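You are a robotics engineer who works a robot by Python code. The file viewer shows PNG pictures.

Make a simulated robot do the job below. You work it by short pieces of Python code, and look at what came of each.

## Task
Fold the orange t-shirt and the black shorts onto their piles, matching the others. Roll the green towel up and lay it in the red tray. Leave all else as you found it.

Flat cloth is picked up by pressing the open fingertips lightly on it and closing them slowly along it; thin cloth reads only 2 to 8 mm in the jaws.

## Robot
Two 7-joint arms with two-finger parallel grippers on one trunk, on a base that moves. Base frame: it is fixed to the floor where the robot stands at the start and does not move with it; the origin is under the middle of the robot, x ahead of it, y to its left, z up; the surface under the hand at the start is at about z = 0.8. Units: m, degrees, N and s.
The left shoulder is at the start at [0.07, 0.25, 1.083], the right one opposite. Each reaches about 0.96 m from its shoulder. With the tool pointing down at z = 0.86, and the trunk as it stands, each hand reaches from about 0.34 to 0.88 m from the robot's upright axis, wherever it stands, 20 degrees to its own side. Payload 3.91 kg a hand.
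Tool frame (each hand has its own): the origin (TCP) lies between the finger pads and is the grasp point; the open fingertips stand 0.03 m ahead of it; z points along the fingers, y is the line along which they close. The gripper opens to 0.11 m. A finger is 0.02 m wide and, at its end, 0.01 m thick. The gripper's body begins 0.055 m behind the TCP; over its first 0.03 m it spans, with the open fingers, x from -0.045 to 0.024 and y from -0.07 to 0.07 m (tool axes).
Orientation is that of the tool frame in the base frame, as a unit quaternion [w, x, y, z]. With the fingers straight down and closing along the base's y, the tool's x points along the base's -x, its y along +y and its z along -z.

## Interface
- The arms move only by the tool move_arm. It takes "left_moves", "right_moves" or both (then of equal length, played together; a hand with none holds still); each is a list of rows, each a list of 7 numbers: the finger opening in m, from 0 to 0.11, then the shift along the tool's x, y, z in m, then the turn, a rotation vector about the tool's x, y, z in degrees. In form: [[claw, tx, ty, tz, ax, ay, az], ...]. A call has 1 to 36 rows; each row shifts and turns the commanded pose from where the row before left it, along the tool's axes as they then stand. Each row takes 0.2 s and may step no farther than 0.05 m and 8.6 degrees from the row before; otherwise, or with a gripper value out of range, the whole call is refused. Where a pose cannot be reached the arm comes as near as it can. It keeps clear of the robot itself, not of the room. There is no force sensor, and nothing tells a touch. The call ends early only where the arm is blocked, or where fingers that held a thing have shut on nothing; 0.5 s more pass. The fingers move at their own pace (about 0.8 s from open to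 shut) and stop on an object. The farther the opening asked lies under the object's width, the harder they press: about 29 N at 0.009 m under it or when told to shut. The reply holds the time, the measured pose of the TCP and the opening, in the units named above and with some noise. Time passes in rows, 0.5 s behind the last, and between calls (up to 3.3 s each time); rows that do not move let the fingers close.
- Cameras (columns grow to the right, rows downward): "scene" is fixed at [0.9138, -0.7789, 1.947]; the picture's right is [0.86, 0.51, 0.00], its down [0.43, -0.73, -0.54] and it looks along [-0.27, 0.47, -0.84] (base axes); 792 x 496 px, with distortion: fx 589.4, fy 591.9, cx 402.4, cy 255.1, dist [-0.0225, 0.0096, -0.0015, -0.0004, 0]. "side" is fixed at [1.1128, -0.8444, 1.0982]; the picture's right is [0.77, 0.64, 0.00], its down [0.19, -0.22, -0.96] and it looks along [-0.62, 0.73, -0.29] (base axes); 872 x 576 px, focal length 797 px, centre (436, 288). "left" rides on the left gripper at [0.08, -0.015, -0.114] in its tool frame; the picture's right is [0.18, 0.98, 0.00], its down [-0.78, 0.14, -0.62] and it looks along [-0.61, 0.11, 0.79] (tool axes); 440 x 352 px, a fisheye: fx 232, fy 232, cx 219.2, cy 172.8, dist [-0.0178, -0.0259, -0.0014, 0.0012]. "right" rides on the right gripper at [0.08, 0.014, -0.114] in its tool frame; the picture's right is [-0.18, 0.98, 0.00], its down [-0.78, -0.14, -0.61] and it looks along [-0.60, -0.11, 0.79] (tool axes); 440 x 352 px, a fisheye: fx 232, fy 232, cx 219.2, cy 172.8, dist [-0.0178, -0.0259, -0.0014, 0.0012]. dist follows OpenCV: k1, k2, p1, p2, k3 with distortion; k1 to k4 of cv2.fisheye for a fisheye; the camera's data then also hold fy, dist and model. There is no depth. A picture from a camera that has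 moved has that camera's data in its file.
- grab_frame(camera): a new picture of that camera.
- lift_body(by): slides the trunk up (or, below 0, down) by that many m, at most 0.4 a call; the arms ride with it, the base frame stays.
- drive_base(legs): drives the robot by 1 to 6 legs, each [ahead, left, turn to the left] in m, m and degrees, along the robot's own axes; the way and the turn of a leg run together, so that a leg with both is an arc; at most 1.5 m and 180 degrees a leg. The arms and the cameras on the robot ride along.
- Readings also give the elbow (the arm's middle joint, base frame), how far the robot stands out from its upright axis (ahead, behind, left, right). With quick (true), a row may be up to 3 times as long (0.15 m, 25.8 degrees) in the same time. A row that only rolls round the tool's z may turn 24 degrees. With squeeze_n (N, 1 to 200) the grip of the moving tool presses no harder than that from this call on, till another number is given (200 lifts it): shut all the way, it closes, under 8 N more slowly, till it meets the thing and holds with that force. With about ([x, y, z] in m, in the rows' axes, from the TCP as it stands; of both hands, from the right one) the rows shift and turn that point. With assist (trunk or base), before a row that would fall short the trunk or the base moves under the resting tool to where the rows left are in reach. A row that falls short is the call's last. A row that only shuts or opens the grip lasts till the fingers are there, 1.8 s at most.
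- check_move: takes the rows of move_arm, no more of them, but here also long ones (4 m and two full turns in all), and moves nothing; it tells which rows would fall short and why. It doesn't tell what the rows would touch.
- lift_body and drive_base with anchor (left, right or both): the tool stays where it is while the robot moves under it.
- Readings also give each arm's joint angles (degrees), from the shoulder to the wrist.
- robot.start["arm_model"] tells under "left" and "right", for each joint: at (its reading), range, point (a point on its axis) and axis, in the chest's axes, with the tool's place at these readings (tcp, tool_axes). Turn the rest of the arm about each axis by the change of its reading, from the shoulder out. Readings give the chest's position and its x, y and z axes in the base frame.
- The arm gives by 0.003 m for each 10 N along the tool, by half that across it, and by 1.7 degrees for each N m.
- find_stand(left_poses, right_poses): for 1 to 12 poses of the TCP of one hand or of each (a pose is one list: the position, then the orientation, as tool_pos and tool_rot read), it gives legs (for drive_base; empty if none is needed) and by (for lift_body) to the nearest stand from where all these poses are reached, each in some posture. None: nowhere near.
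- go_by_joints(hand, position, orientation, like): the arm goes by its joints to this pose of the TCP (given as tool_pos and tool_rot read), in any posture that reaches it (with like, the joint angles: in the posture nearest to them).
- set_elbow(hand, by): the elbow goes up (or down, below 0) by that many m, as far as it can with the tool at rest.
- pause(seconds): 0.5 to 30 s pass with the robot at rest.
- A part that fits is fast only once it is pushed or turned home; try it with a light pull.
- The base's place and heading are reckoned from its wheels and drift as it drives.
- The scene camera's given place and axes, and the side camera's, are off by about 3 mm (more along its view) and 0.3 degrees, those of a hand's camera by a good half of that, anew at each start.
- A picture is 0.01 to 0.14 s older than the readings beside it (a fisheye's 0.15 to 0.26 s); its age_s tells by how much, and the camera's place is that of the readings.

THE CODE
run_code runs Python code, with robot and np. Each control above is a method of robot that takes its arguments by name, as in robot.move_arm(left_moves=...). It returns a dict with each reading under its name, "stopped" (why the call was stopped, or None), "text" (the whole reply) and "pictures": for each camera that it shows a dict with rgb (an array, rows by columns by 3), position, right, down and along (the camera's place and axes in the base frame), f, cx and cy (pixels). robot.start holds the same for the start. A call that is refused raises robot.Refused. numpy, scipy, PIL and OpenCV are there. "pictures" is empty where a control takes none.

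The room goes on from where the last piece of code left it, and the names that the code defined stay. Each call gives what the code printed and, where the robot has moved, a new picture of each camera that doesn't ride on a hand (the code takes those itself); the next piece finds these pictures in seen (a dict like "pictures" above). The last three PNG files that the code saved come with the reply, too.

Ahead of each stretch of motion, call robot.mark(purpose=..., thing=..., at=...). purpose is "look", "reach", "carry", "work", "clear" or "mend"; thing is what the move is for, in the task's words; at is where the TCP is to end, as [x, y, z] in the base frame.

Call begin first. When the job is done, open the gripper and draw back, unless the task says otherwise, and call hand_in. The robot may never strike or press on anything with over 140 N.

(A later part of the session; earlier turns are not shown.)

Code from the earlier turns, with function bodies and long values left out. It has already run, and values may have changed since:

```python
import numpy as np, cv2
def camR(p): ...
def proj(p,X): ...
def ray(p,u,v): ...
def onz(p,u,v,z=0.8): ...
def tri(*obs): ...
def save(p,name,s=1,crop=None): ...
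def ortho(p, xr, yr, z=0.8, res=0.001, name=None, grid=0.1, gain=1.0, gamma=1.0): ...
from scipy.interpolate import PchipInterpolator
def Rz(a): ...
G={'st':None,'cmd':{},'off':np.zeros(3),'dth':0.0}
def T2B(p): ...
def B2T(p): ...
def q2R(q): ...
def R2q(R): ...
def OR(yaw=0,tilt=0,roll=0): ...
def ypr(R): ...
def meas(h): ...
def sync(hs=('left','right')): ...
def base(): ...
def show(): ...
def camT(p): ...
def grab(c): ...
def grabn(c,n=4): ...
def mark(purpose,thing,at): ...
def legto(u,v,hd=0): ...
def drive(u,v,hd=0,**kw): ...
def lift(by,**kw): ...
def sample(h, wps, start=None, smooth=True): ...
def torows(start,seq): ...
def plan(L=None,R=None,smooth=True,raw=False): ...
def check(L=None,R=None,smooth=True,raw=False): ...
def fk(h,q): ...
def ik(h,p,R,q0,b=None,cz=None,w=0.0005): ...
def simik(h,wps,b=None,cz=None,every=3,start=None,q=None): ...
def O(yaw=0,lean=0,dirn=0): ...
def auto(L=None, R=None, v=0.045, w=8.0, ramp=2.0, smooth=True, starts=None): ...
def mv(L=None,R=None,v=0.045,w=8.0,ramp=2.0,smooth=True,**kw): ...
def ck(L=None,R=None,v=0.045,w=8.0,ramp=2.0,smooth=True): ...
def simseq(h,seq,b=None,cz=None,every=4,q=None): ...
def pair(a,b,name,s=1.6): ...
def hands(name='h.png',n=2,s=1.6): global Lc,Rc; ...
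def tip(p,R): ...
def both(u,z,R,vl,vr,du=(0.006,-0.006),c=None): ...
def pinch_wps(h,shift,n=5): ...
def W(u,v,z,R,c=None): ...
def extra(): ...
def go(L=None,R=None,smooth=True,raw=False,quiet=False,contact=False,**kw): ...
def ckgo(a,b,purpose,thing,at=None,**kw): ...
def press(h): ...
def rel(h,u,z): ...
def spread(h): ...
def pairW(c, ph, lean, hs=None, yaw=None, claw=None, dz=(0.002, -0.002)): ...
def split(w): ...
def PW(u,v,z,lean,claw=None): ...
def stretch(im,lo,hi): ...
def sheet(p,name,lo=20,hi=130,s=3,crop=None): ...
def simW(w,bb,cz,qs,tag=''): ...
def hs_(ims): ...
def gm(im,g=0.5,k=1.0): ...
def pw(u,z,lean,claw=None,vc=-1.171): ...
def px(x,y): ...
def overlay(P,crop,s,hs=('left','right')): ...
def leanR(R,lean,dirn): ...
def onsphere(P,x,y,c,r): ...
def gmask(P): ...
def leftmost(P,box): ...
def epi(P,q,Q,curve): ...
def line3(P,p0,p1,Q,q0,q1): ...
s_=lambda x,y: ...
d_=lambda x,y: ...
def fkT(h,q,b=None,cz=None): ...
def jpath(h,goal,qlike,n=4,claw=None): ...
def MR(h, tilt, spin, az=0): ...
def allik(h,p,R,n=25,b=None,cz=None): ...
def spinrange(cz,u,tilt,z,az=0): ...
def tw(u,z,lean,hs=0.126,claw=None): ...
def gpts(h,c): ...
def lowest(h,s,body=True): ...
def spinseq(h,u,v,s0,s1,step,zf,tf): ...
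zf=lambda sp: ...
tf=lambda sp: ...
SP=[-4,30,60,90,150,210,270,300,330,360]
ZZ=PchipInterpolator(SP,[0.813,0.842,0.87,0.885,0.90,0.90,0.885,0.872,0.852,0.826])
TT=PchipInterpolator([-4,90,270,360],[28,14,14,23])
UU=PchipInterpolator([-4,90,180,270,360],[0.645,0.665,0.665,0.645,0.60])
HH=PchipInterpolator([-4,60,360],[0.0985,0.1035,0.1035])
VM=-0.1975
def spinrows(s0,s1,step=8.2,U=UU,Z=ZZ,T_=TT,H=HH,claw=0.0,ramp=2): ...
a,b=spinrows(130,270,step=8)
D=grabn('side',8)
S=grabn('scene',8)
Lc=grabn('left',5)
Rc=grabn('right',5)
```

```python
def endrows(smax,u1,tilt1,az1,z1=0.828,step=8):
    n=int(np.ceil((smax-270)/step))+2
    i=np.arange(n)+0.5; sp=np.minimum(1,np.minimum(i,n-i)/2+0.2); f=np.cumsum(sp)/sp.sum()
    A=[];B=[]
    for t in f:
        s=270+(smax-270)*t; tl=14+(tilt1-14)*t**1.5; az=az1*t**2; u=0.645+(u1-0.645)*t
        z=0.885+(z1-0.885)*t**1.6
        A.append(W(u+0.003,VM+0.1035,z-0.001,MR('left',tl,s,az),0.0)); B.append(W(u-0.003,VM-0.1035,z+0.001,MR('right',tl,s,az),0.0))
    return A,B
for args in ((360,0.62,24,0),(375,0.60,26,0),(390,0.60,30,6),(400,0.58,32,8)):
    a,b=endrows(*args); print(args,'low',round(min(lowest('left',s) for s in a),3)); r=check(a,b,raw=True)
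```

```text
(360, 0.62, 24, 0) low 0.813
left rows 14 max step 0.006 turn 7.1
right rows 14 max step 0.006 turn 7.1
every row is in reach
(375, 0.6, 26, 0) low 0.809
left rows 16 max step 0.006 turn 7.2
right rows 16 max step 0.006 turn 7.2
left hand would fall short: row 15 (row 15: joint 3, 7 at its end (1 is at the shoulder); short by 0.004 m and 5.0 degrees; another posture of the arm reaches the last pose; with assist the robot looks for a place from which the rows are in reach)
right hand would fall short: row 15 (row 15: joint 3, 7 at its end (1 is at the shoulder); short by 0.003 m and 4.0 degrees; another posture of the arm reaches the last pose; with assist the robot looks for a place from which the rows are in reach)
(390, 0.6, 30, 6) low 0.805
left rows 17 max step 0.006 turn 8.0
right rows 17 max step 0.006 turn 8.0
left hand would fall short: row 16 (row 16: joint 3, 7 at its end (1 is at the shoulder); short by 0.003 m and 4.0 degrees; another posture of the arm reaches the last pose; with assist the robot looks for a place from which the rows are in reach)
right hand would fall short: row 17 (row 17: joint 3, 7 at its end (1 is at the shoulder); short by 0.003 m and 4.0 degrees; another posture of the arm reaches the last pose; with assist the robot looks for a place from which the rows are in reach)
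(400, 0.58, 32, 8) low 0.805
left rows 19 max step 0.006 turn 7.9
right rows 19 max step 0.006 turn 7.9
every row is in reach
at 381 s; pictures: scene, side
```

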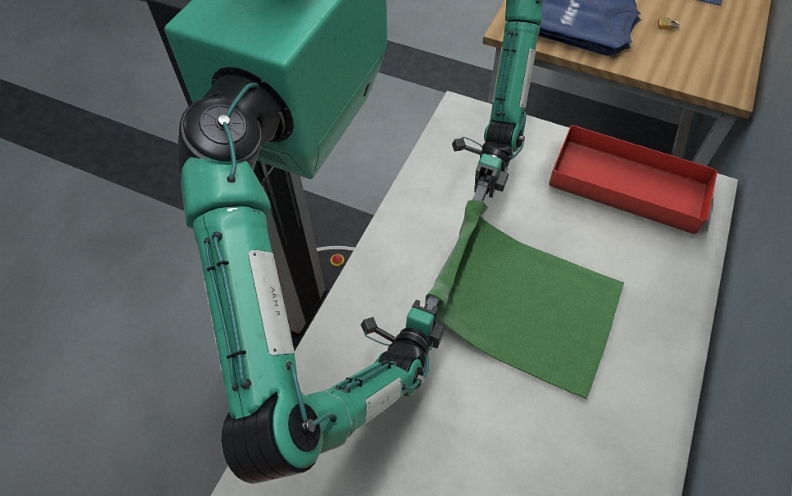

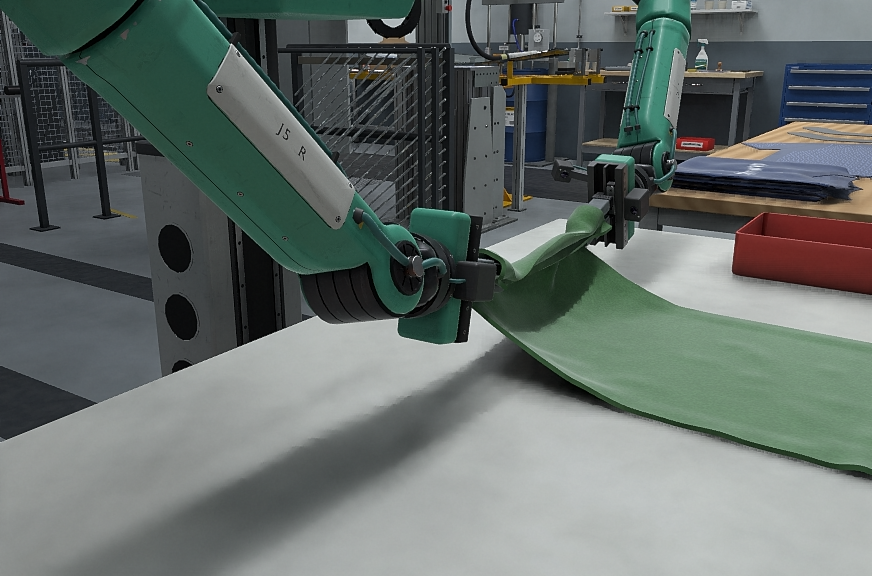

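```python
a,b=endrows(360,0.61,21.5,0,z1=0.822)
print(np.round([lowest('left',s) for s in a],3))
ok=ckgo(a,b,'work','green towel',contact=True)
hands(n=2)
D=grabn('side',4); save(gm(D['rgb'][220:420,400:680],0.7,1.3),'b.png',4.5)
S=grabn('scene',4); save(gm(S['rgb'][180:400,380:640],0.8,1.2),'a.png',4.5)
```

```text
[0.834 0.829 0.824 0.819 0.815 0.812 0.81  0.808 0.807 0.807 0.807 0.808
 0.81  0.81 ]
left [ 0.613  -0.067   0.8314] [ 90.8 -68.7   1. ] open 0.0049 | d [-0.  -0.9 -0.6] | q [68.6, 43.4, -143.4, 103.2, 50.0, 33.6, 172.3] elb [0.63 0.31 1.21]
right [ 0.6076 -0.3293  0.8342] [-89.5 -68.5   0.6] open 0.0043 | d [ 0.6 -0.4  0.2] | q [68.8, 42.5, -142.8, 103.7, 49.3, 32.2, 172.5] elb [ 0.61 -0.71  1.21]
t 384.5 base [ 0.274 -0.198 -0.7  ] chest z 1.3355 stopped None
at 384 s; pictures: scene, side, h.png, b.png, a.png
```

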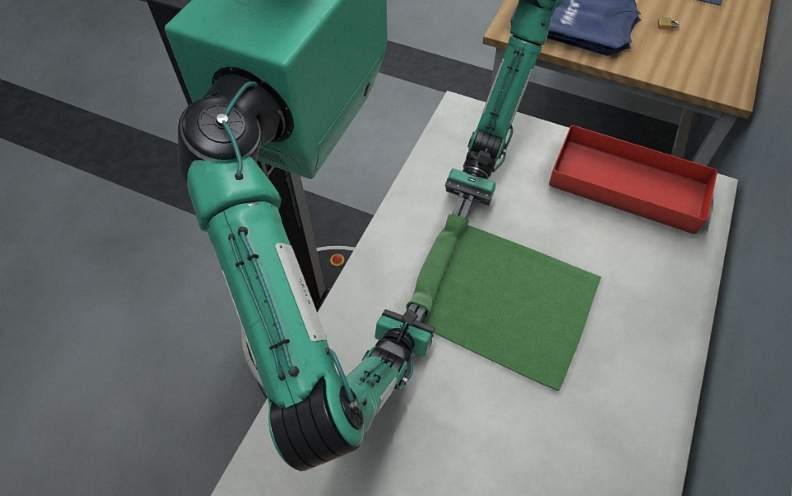

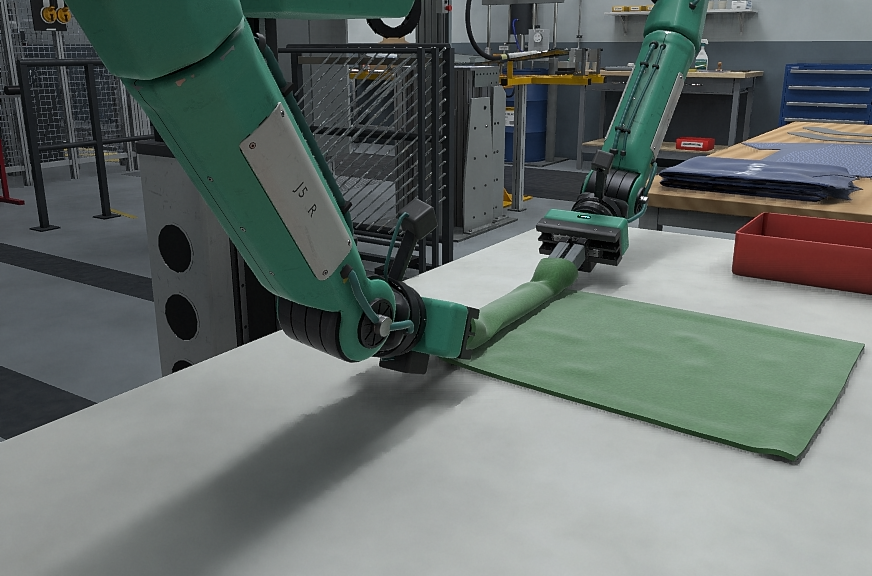

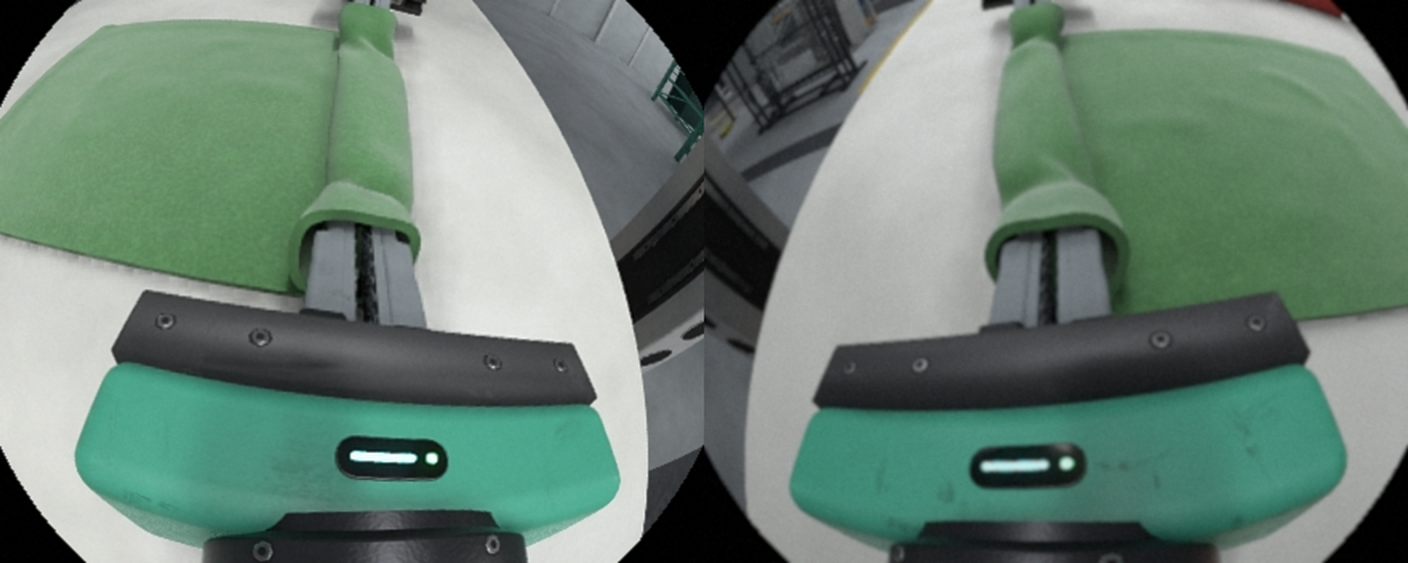

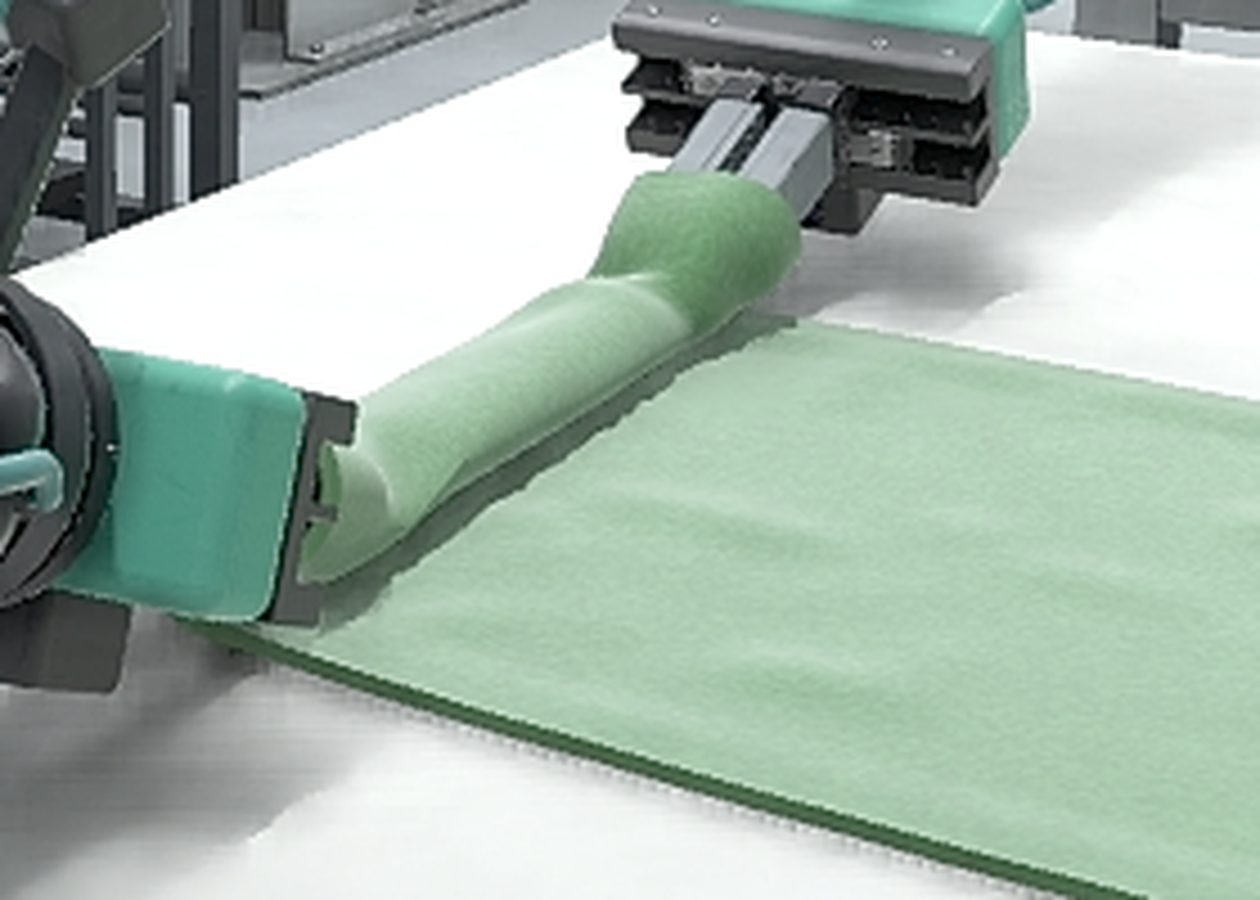

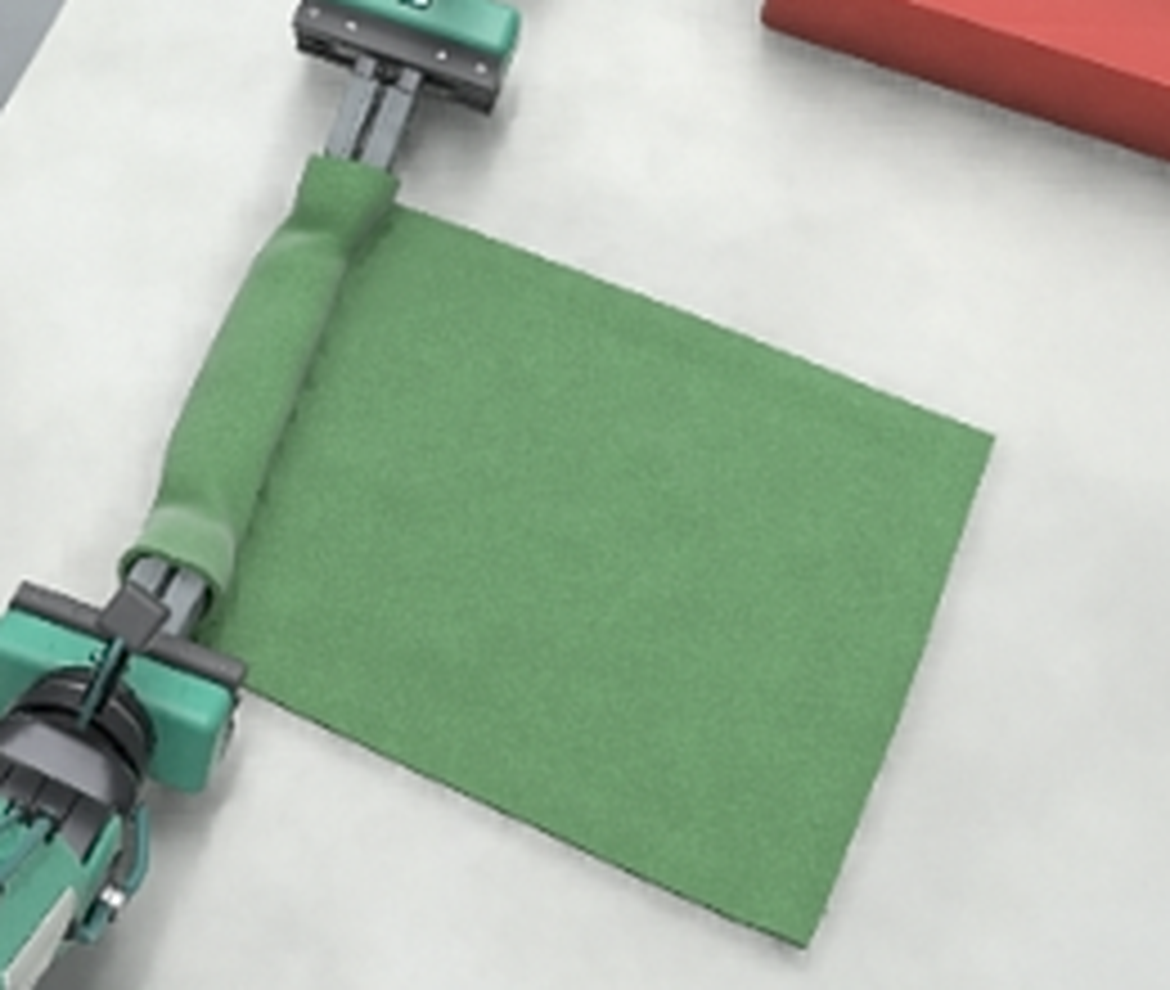

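```python
p,R,c=G['cmd']['left']
a=sample('left',[(2,p,None,0.012),(2,p+[0,0.02,0.003],None,0.012),(3,p+[0,0.068,0.012],None,0.012)])
ckgo(a,None,'work','green towel',contact=True)
hands(n=2)
D=grabn('side',4); save(gm(D['rgb'][220:420,400:680],0.7,1.3),'b.png',4.5)
S=grabn('scene',4); save(gm(S['rgb'][180:400,380:640],0.8,1.2),'a.png',4.5)
```

```text
NOT MOVED: left rows 7 max step 0.019 turn 0.0
left hand would fall short: row 5, 6, 7 (row 5: joint 3, 7 at its end (1 is at the shoulder); short by 0.008 m and 1.0 degrees; another posture of the arm reaches the last pose; with assist the robot looks for a place from which the rows are in reach)
at 384 s; pictures: scene, side, h.png, b.png, a.png
```

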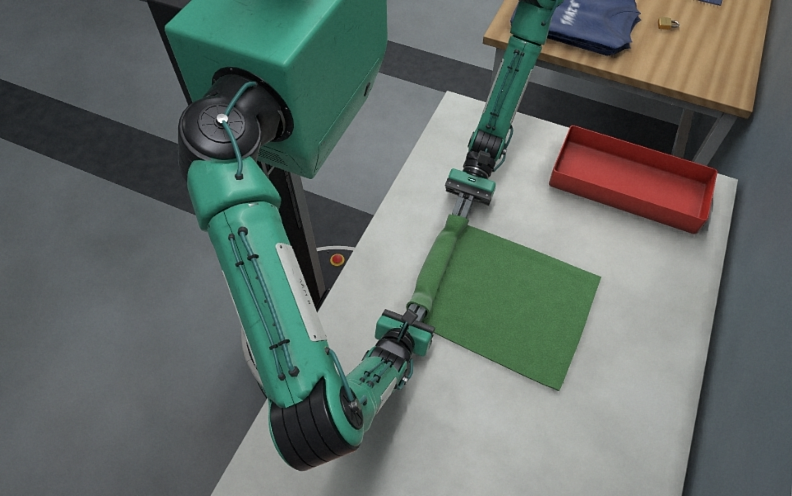

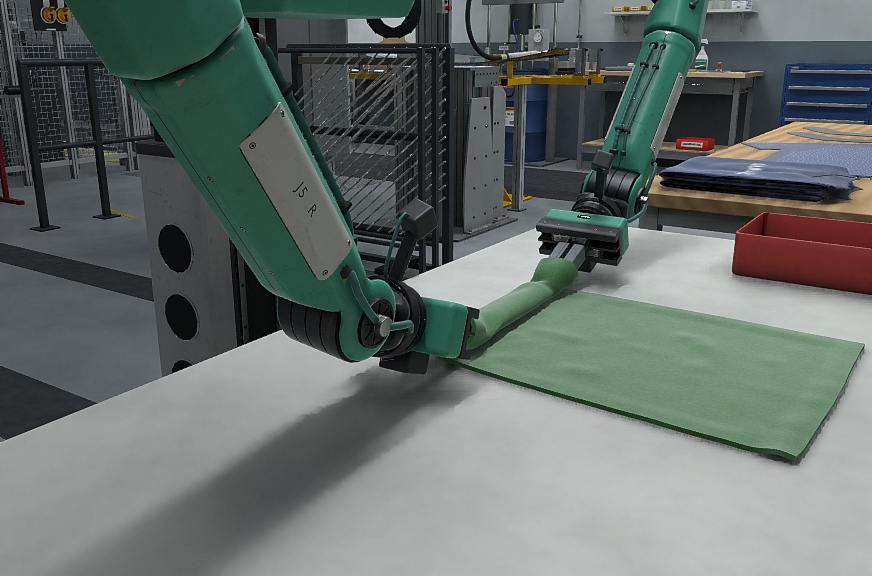

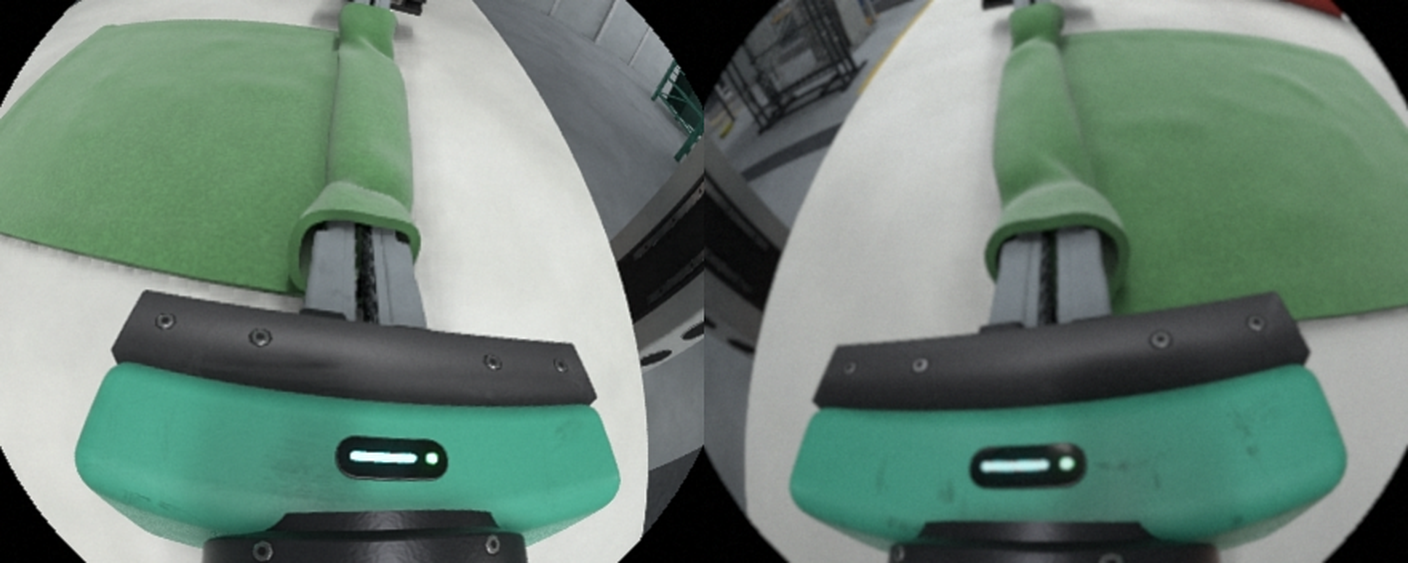

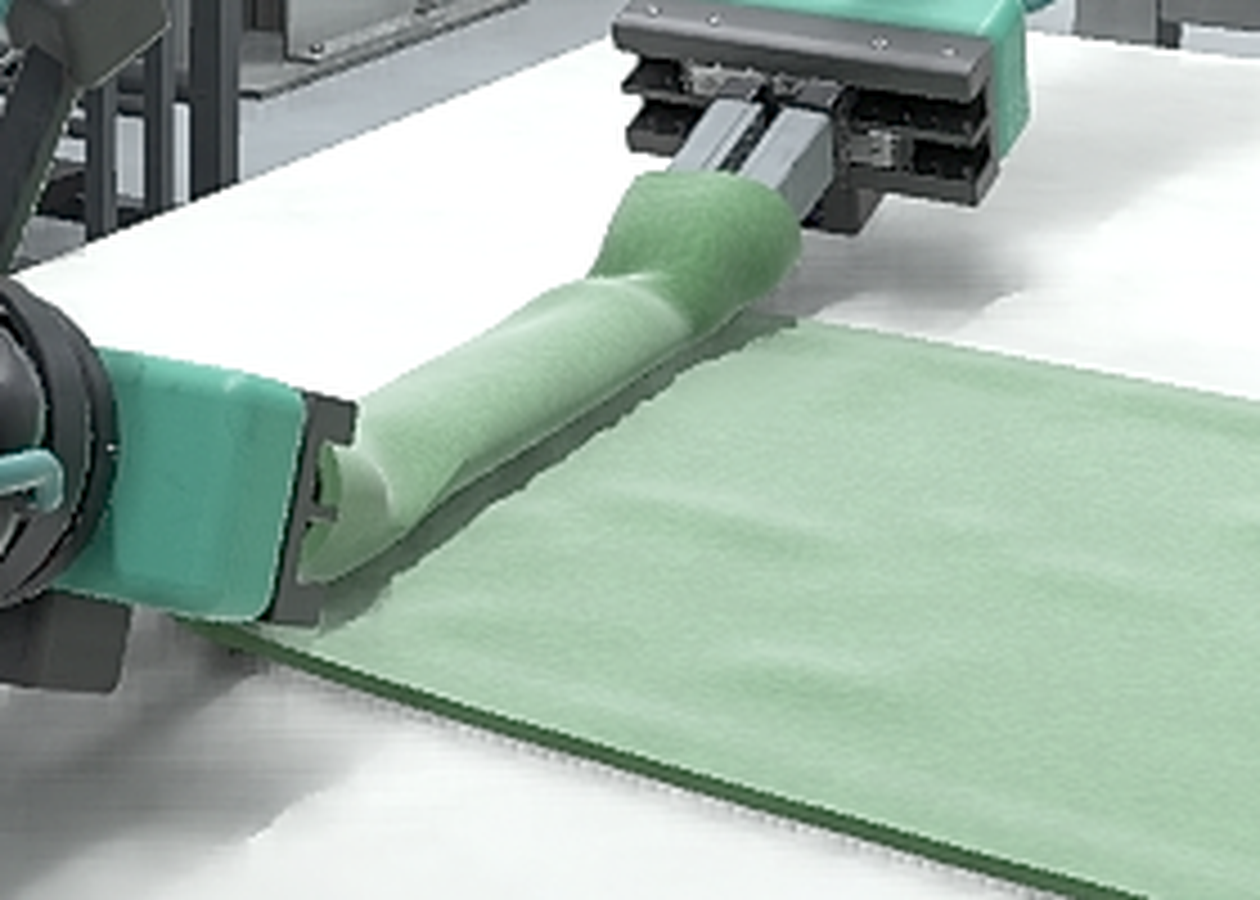

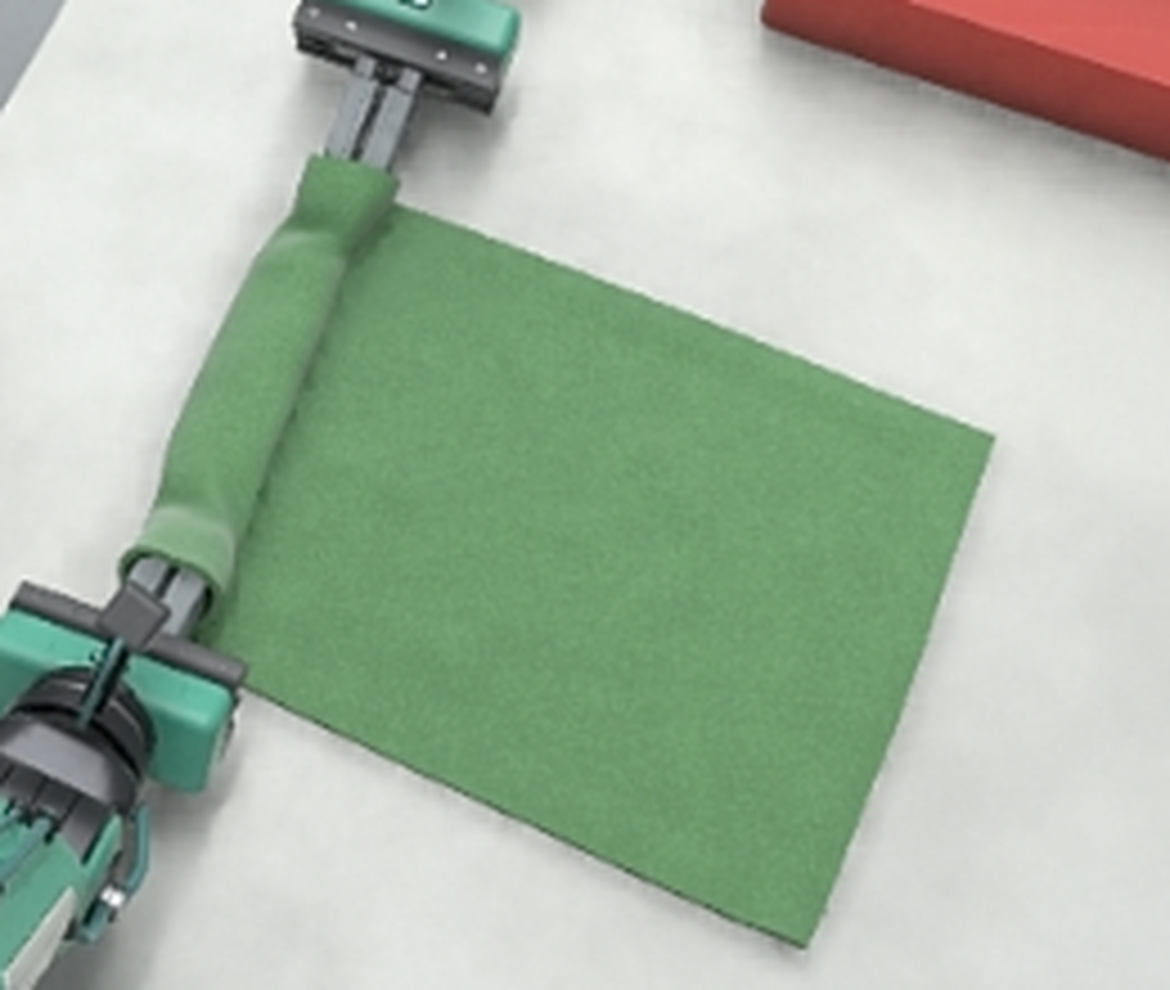

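```python
a=sample('left',[(2,p,None,0.012),(2,)+W(0.613,-0.074,0.823,MR('left',22.5,358),0.012),(3,)+W(0.613,-0.028,0.832,MR('left',24.5,351),0.012)])
ckgo(a,None,'work','green towel',contact=True)
hands(n=2)
D=grabn('side',4); save(gm(D['rgb'][220:420,400:680],0.7,1.3),'b.png',4.5)
S=grabn('scene',4); save(gm(S['rgb'][180:400,380:640],0.8,1.2),'a.png',4.5)
```

```text
left [ 6.126e-01 -6.000e-04  8.446e-01] [ 69.1 -64.  -18.8] open 0.0122 | d [-0.4  0.1  0.2] | q [73.2, 52.0, -146.4, 104.8, 37.5, 33.4, 172.2] elb [0.59 0.36 1.25]
right [ 0.6075 -0.3297  0.8347] [-89.5 -68.5   0.6] open 0.0043 | d [ 0.5 -0.7  0.7] | q [68.8, 42.6, -142.8, 103.7, 49.2, 32.2, 172.4] elb [ 0.61 -0.72  1.21]
t 386.4 base [ 0.274 -0.198 -0.7  ] chest z 1.3357 stopped None
at 386 s; pictures: scene, side, h.png, b.png, a.png
```

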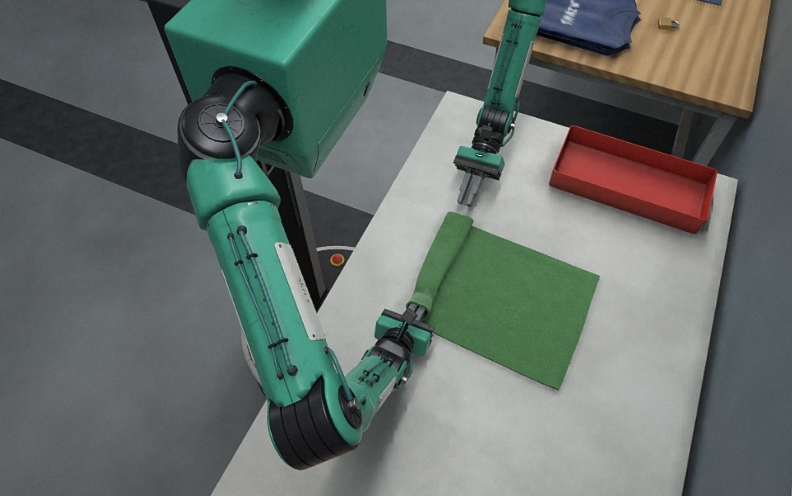

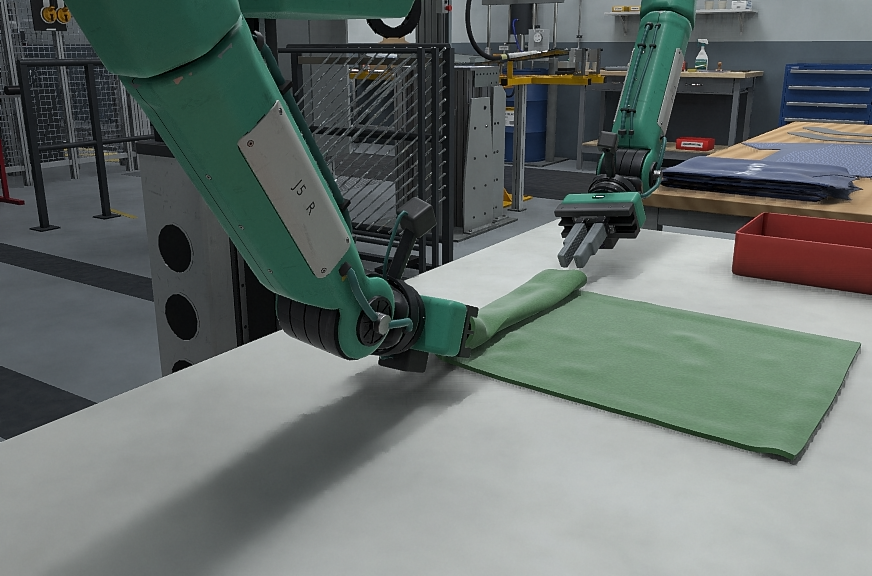

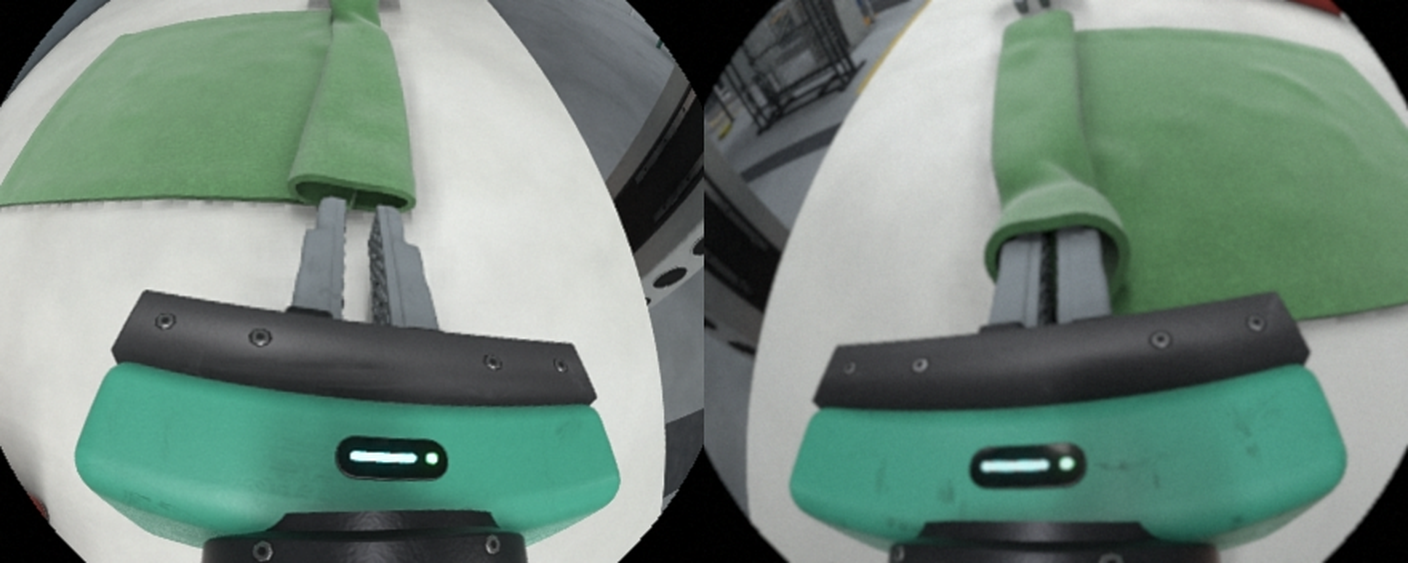

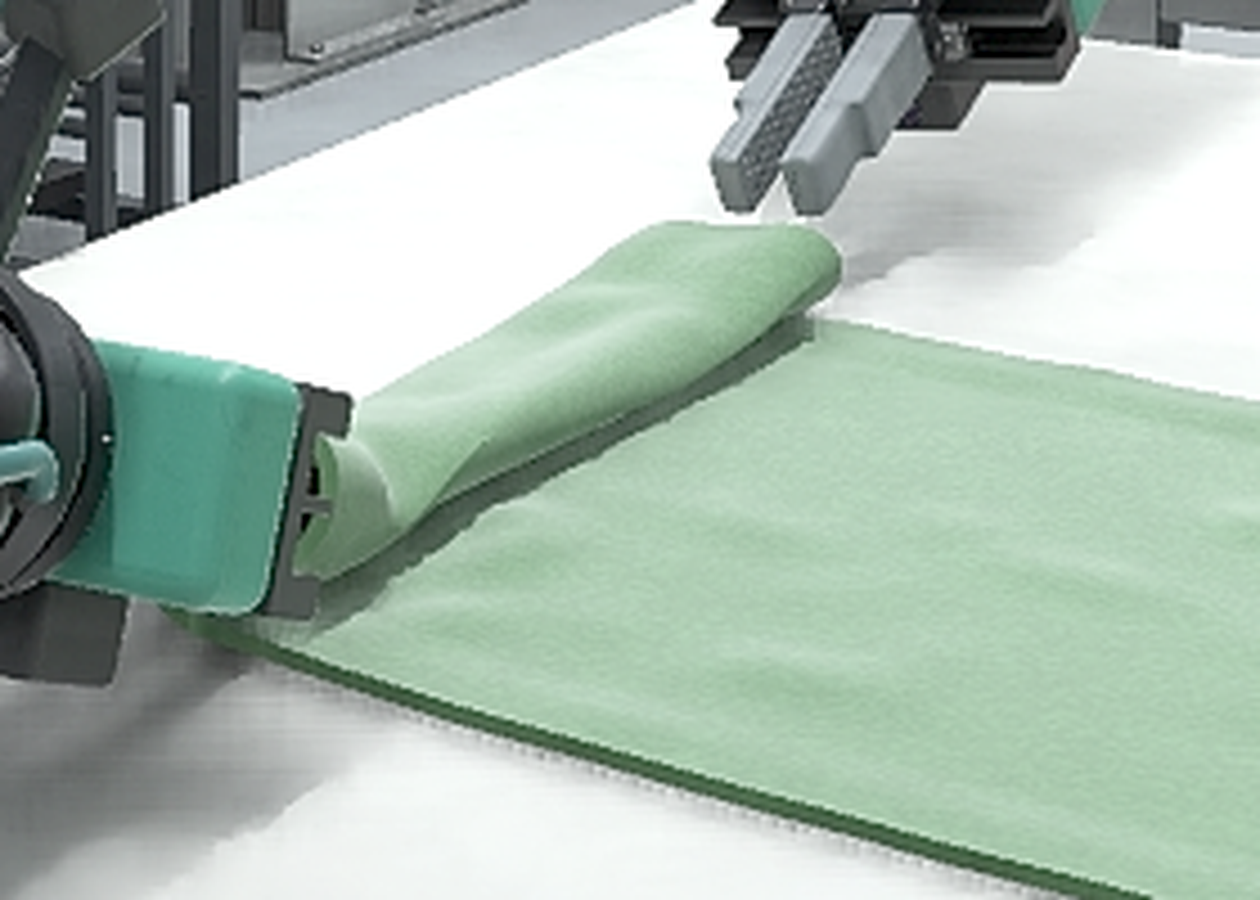

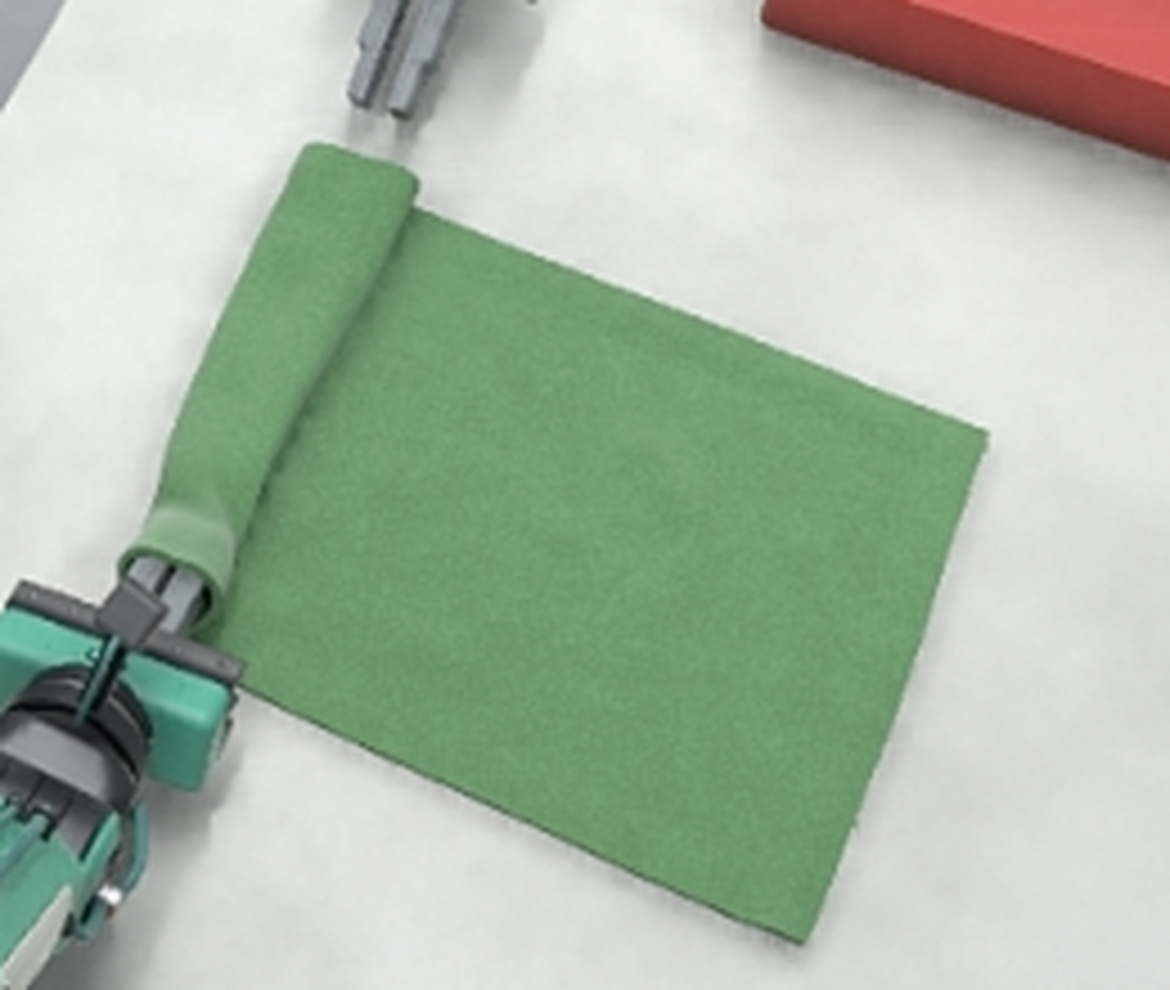

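```python
print('rear',onz(Lc,415/1.6,198/1.6,0.818).round(3),'front',onz(Lc,289/1.6,186/1.6,0.822).round(3),'side edge',onz(Lc,250/1.6,201/1.6,0.806).round(3))
def spinback(h,s0,p0,t0,p1,t1,c1,zmid=0.868,step=21,s1=0):
    c0=G['cmd'][h][2]; n=int(np.ceil((s0-s1)/step))+2
    i=np.arange(n)+0.5; sp=np.minimum(1,np.minimum(i,n-i)/2.2+0.05); f=np.cumsum(sp)/sp.sum(); out=[]
    for t in f:
        s=s0+(s1-s0)*t; k=min(1,(s0-s)/45,(s-s1)/55); k=np.sin(k*np.pi/2)
        pp=np.array(p0)+(np.array(p1)-p0)*t; pp[2]+=k*(zmid-pp[2]); tl=t0+(t1-t0)*t; tl+=k*(28-tl)
        out.append(W(*pp,MR(h,tl,s),c0+(c1-c0)*min(1,t*1.5)))
    return out
a=spinback('left',351,[0.613,-0.028,0.832],24.5,[0.616,-0.028,0.826],24,0.078)
print(len(a),np.round([lowest('left',s) for s in a],3))
ckgo(a,None,'reach','green towel',quick=True)
Lc=grabn('left',3); save(gm(Lc['rgb'],0.8,1.2),'a.png',2.5)
```

```text
rear [ 0.579 -0.054  0.818] front [ 0.644 -0.057  0.822] side edge [ 0.668 -0.06   0.806]
19 [0.82  0.828 0.835 0.837 0.846 0.843 0.848 0.842 0.836 0.83  0.833 0.845
 0.843 0.842 0.835 0.834 0.827 0.821 0.819]
left [ 6.156e-01 -7.000e-04  8.373e-01] [ 90.4 -66.2   0.6] open 0.0763 | d [-0.4 -0.1 -0.9] | q [9.3, 60.3, -60.1, 103.0, -46.1, 38.3, -112.5] elb [0.4  0.39 1.13]
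right [ 0.6074 -0.3296  0.8346] [-89.5 -68.5   0.6] open 0.0043 | d [ 0.4 -0.7  0.6] | q [68.9, 42.6, -142.9, 103.8, 49.2, 32.2, 172.5] elb [ 0.61 -0.72  1.21]
t 390.6 base [ 0.274 -0.198 -0.7  ] chest z 1.3346 stopped None
at 391 s; pictures: scene, side, a.png
```

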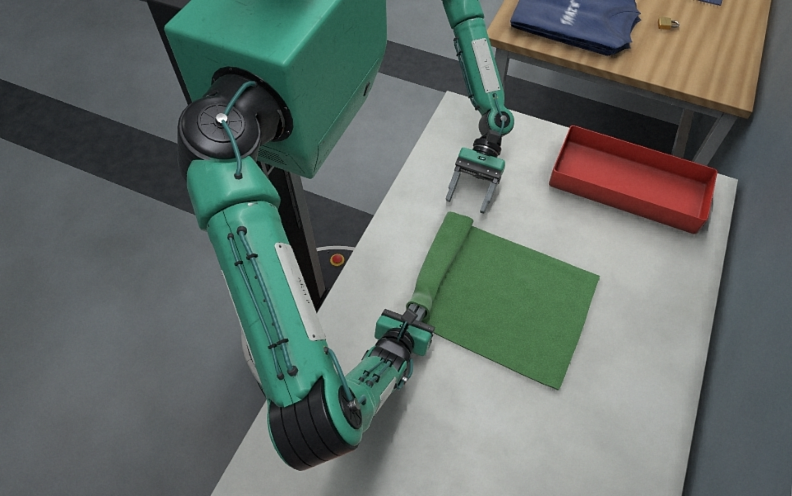

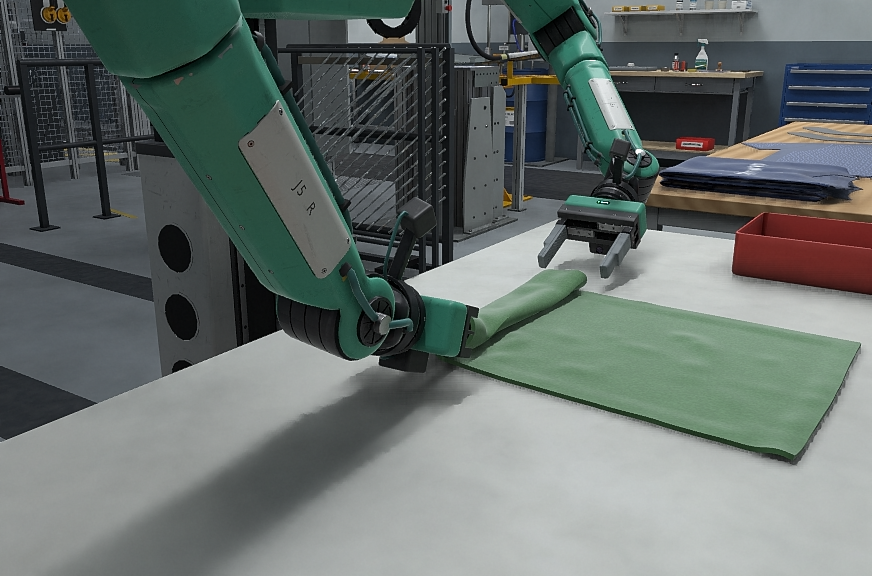

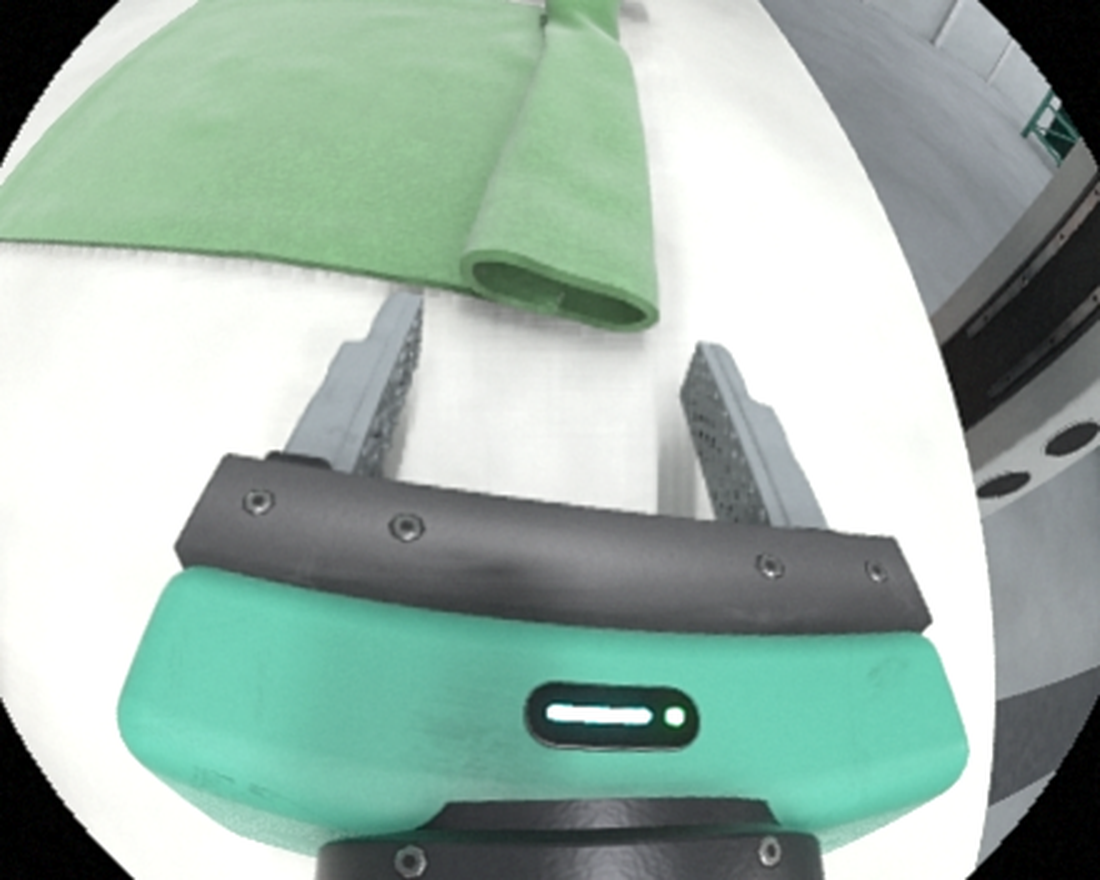

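```python
RL=MR('left',23,0)
a=sample('left',[(2,)+W(0.613,-0.065,0.819,RL,0.078),(2,)+W(0.612,-0.096,0.816,RL,0.078)])
a+=sample('left',[(1,)+W(0.611,-0.096,0.816,RL,0.066),(5,)+W(0.598,-0.096,0.816,RL,0.014),(1,None,None,0.0),(1,None,None,0.0)],start=a[-1],smooth=False)
ckgo(a,None,'reach','green towel',contact=True)
hands(n=2)
D=grabn('side',4); save(gm(D['rgb'][220:420,400:680],0.7,1.3),'b.png',4.5)
```

```text
left [ 0.5979 -0.0689  0.8272] [ 90.9 -67.    1.1] open 0.0078 | d [-0.1 -0.5 -0.5] | q [11.6, 54.3, -66.1, 104.8, -52.1, 30.9, -107.6] elb [0.41 0.36 1.09]
right [ 0.6074 -0.3297  0.8345] [-89.5 -68.5   0.6] open 0.0043 | d [ 0.4 -0.8  0.5] | q [68.8, 42.5, -142.8, 103.7, 49.2, 32.2, 172.5] elb [ 0.61 -0.71  1.21]
t 398.6 base [ 0.274 -0.198 -0.7  ] chest z 1.3353 stopped None
at 399 s; pictures: scene, side, h.png, b.png
```

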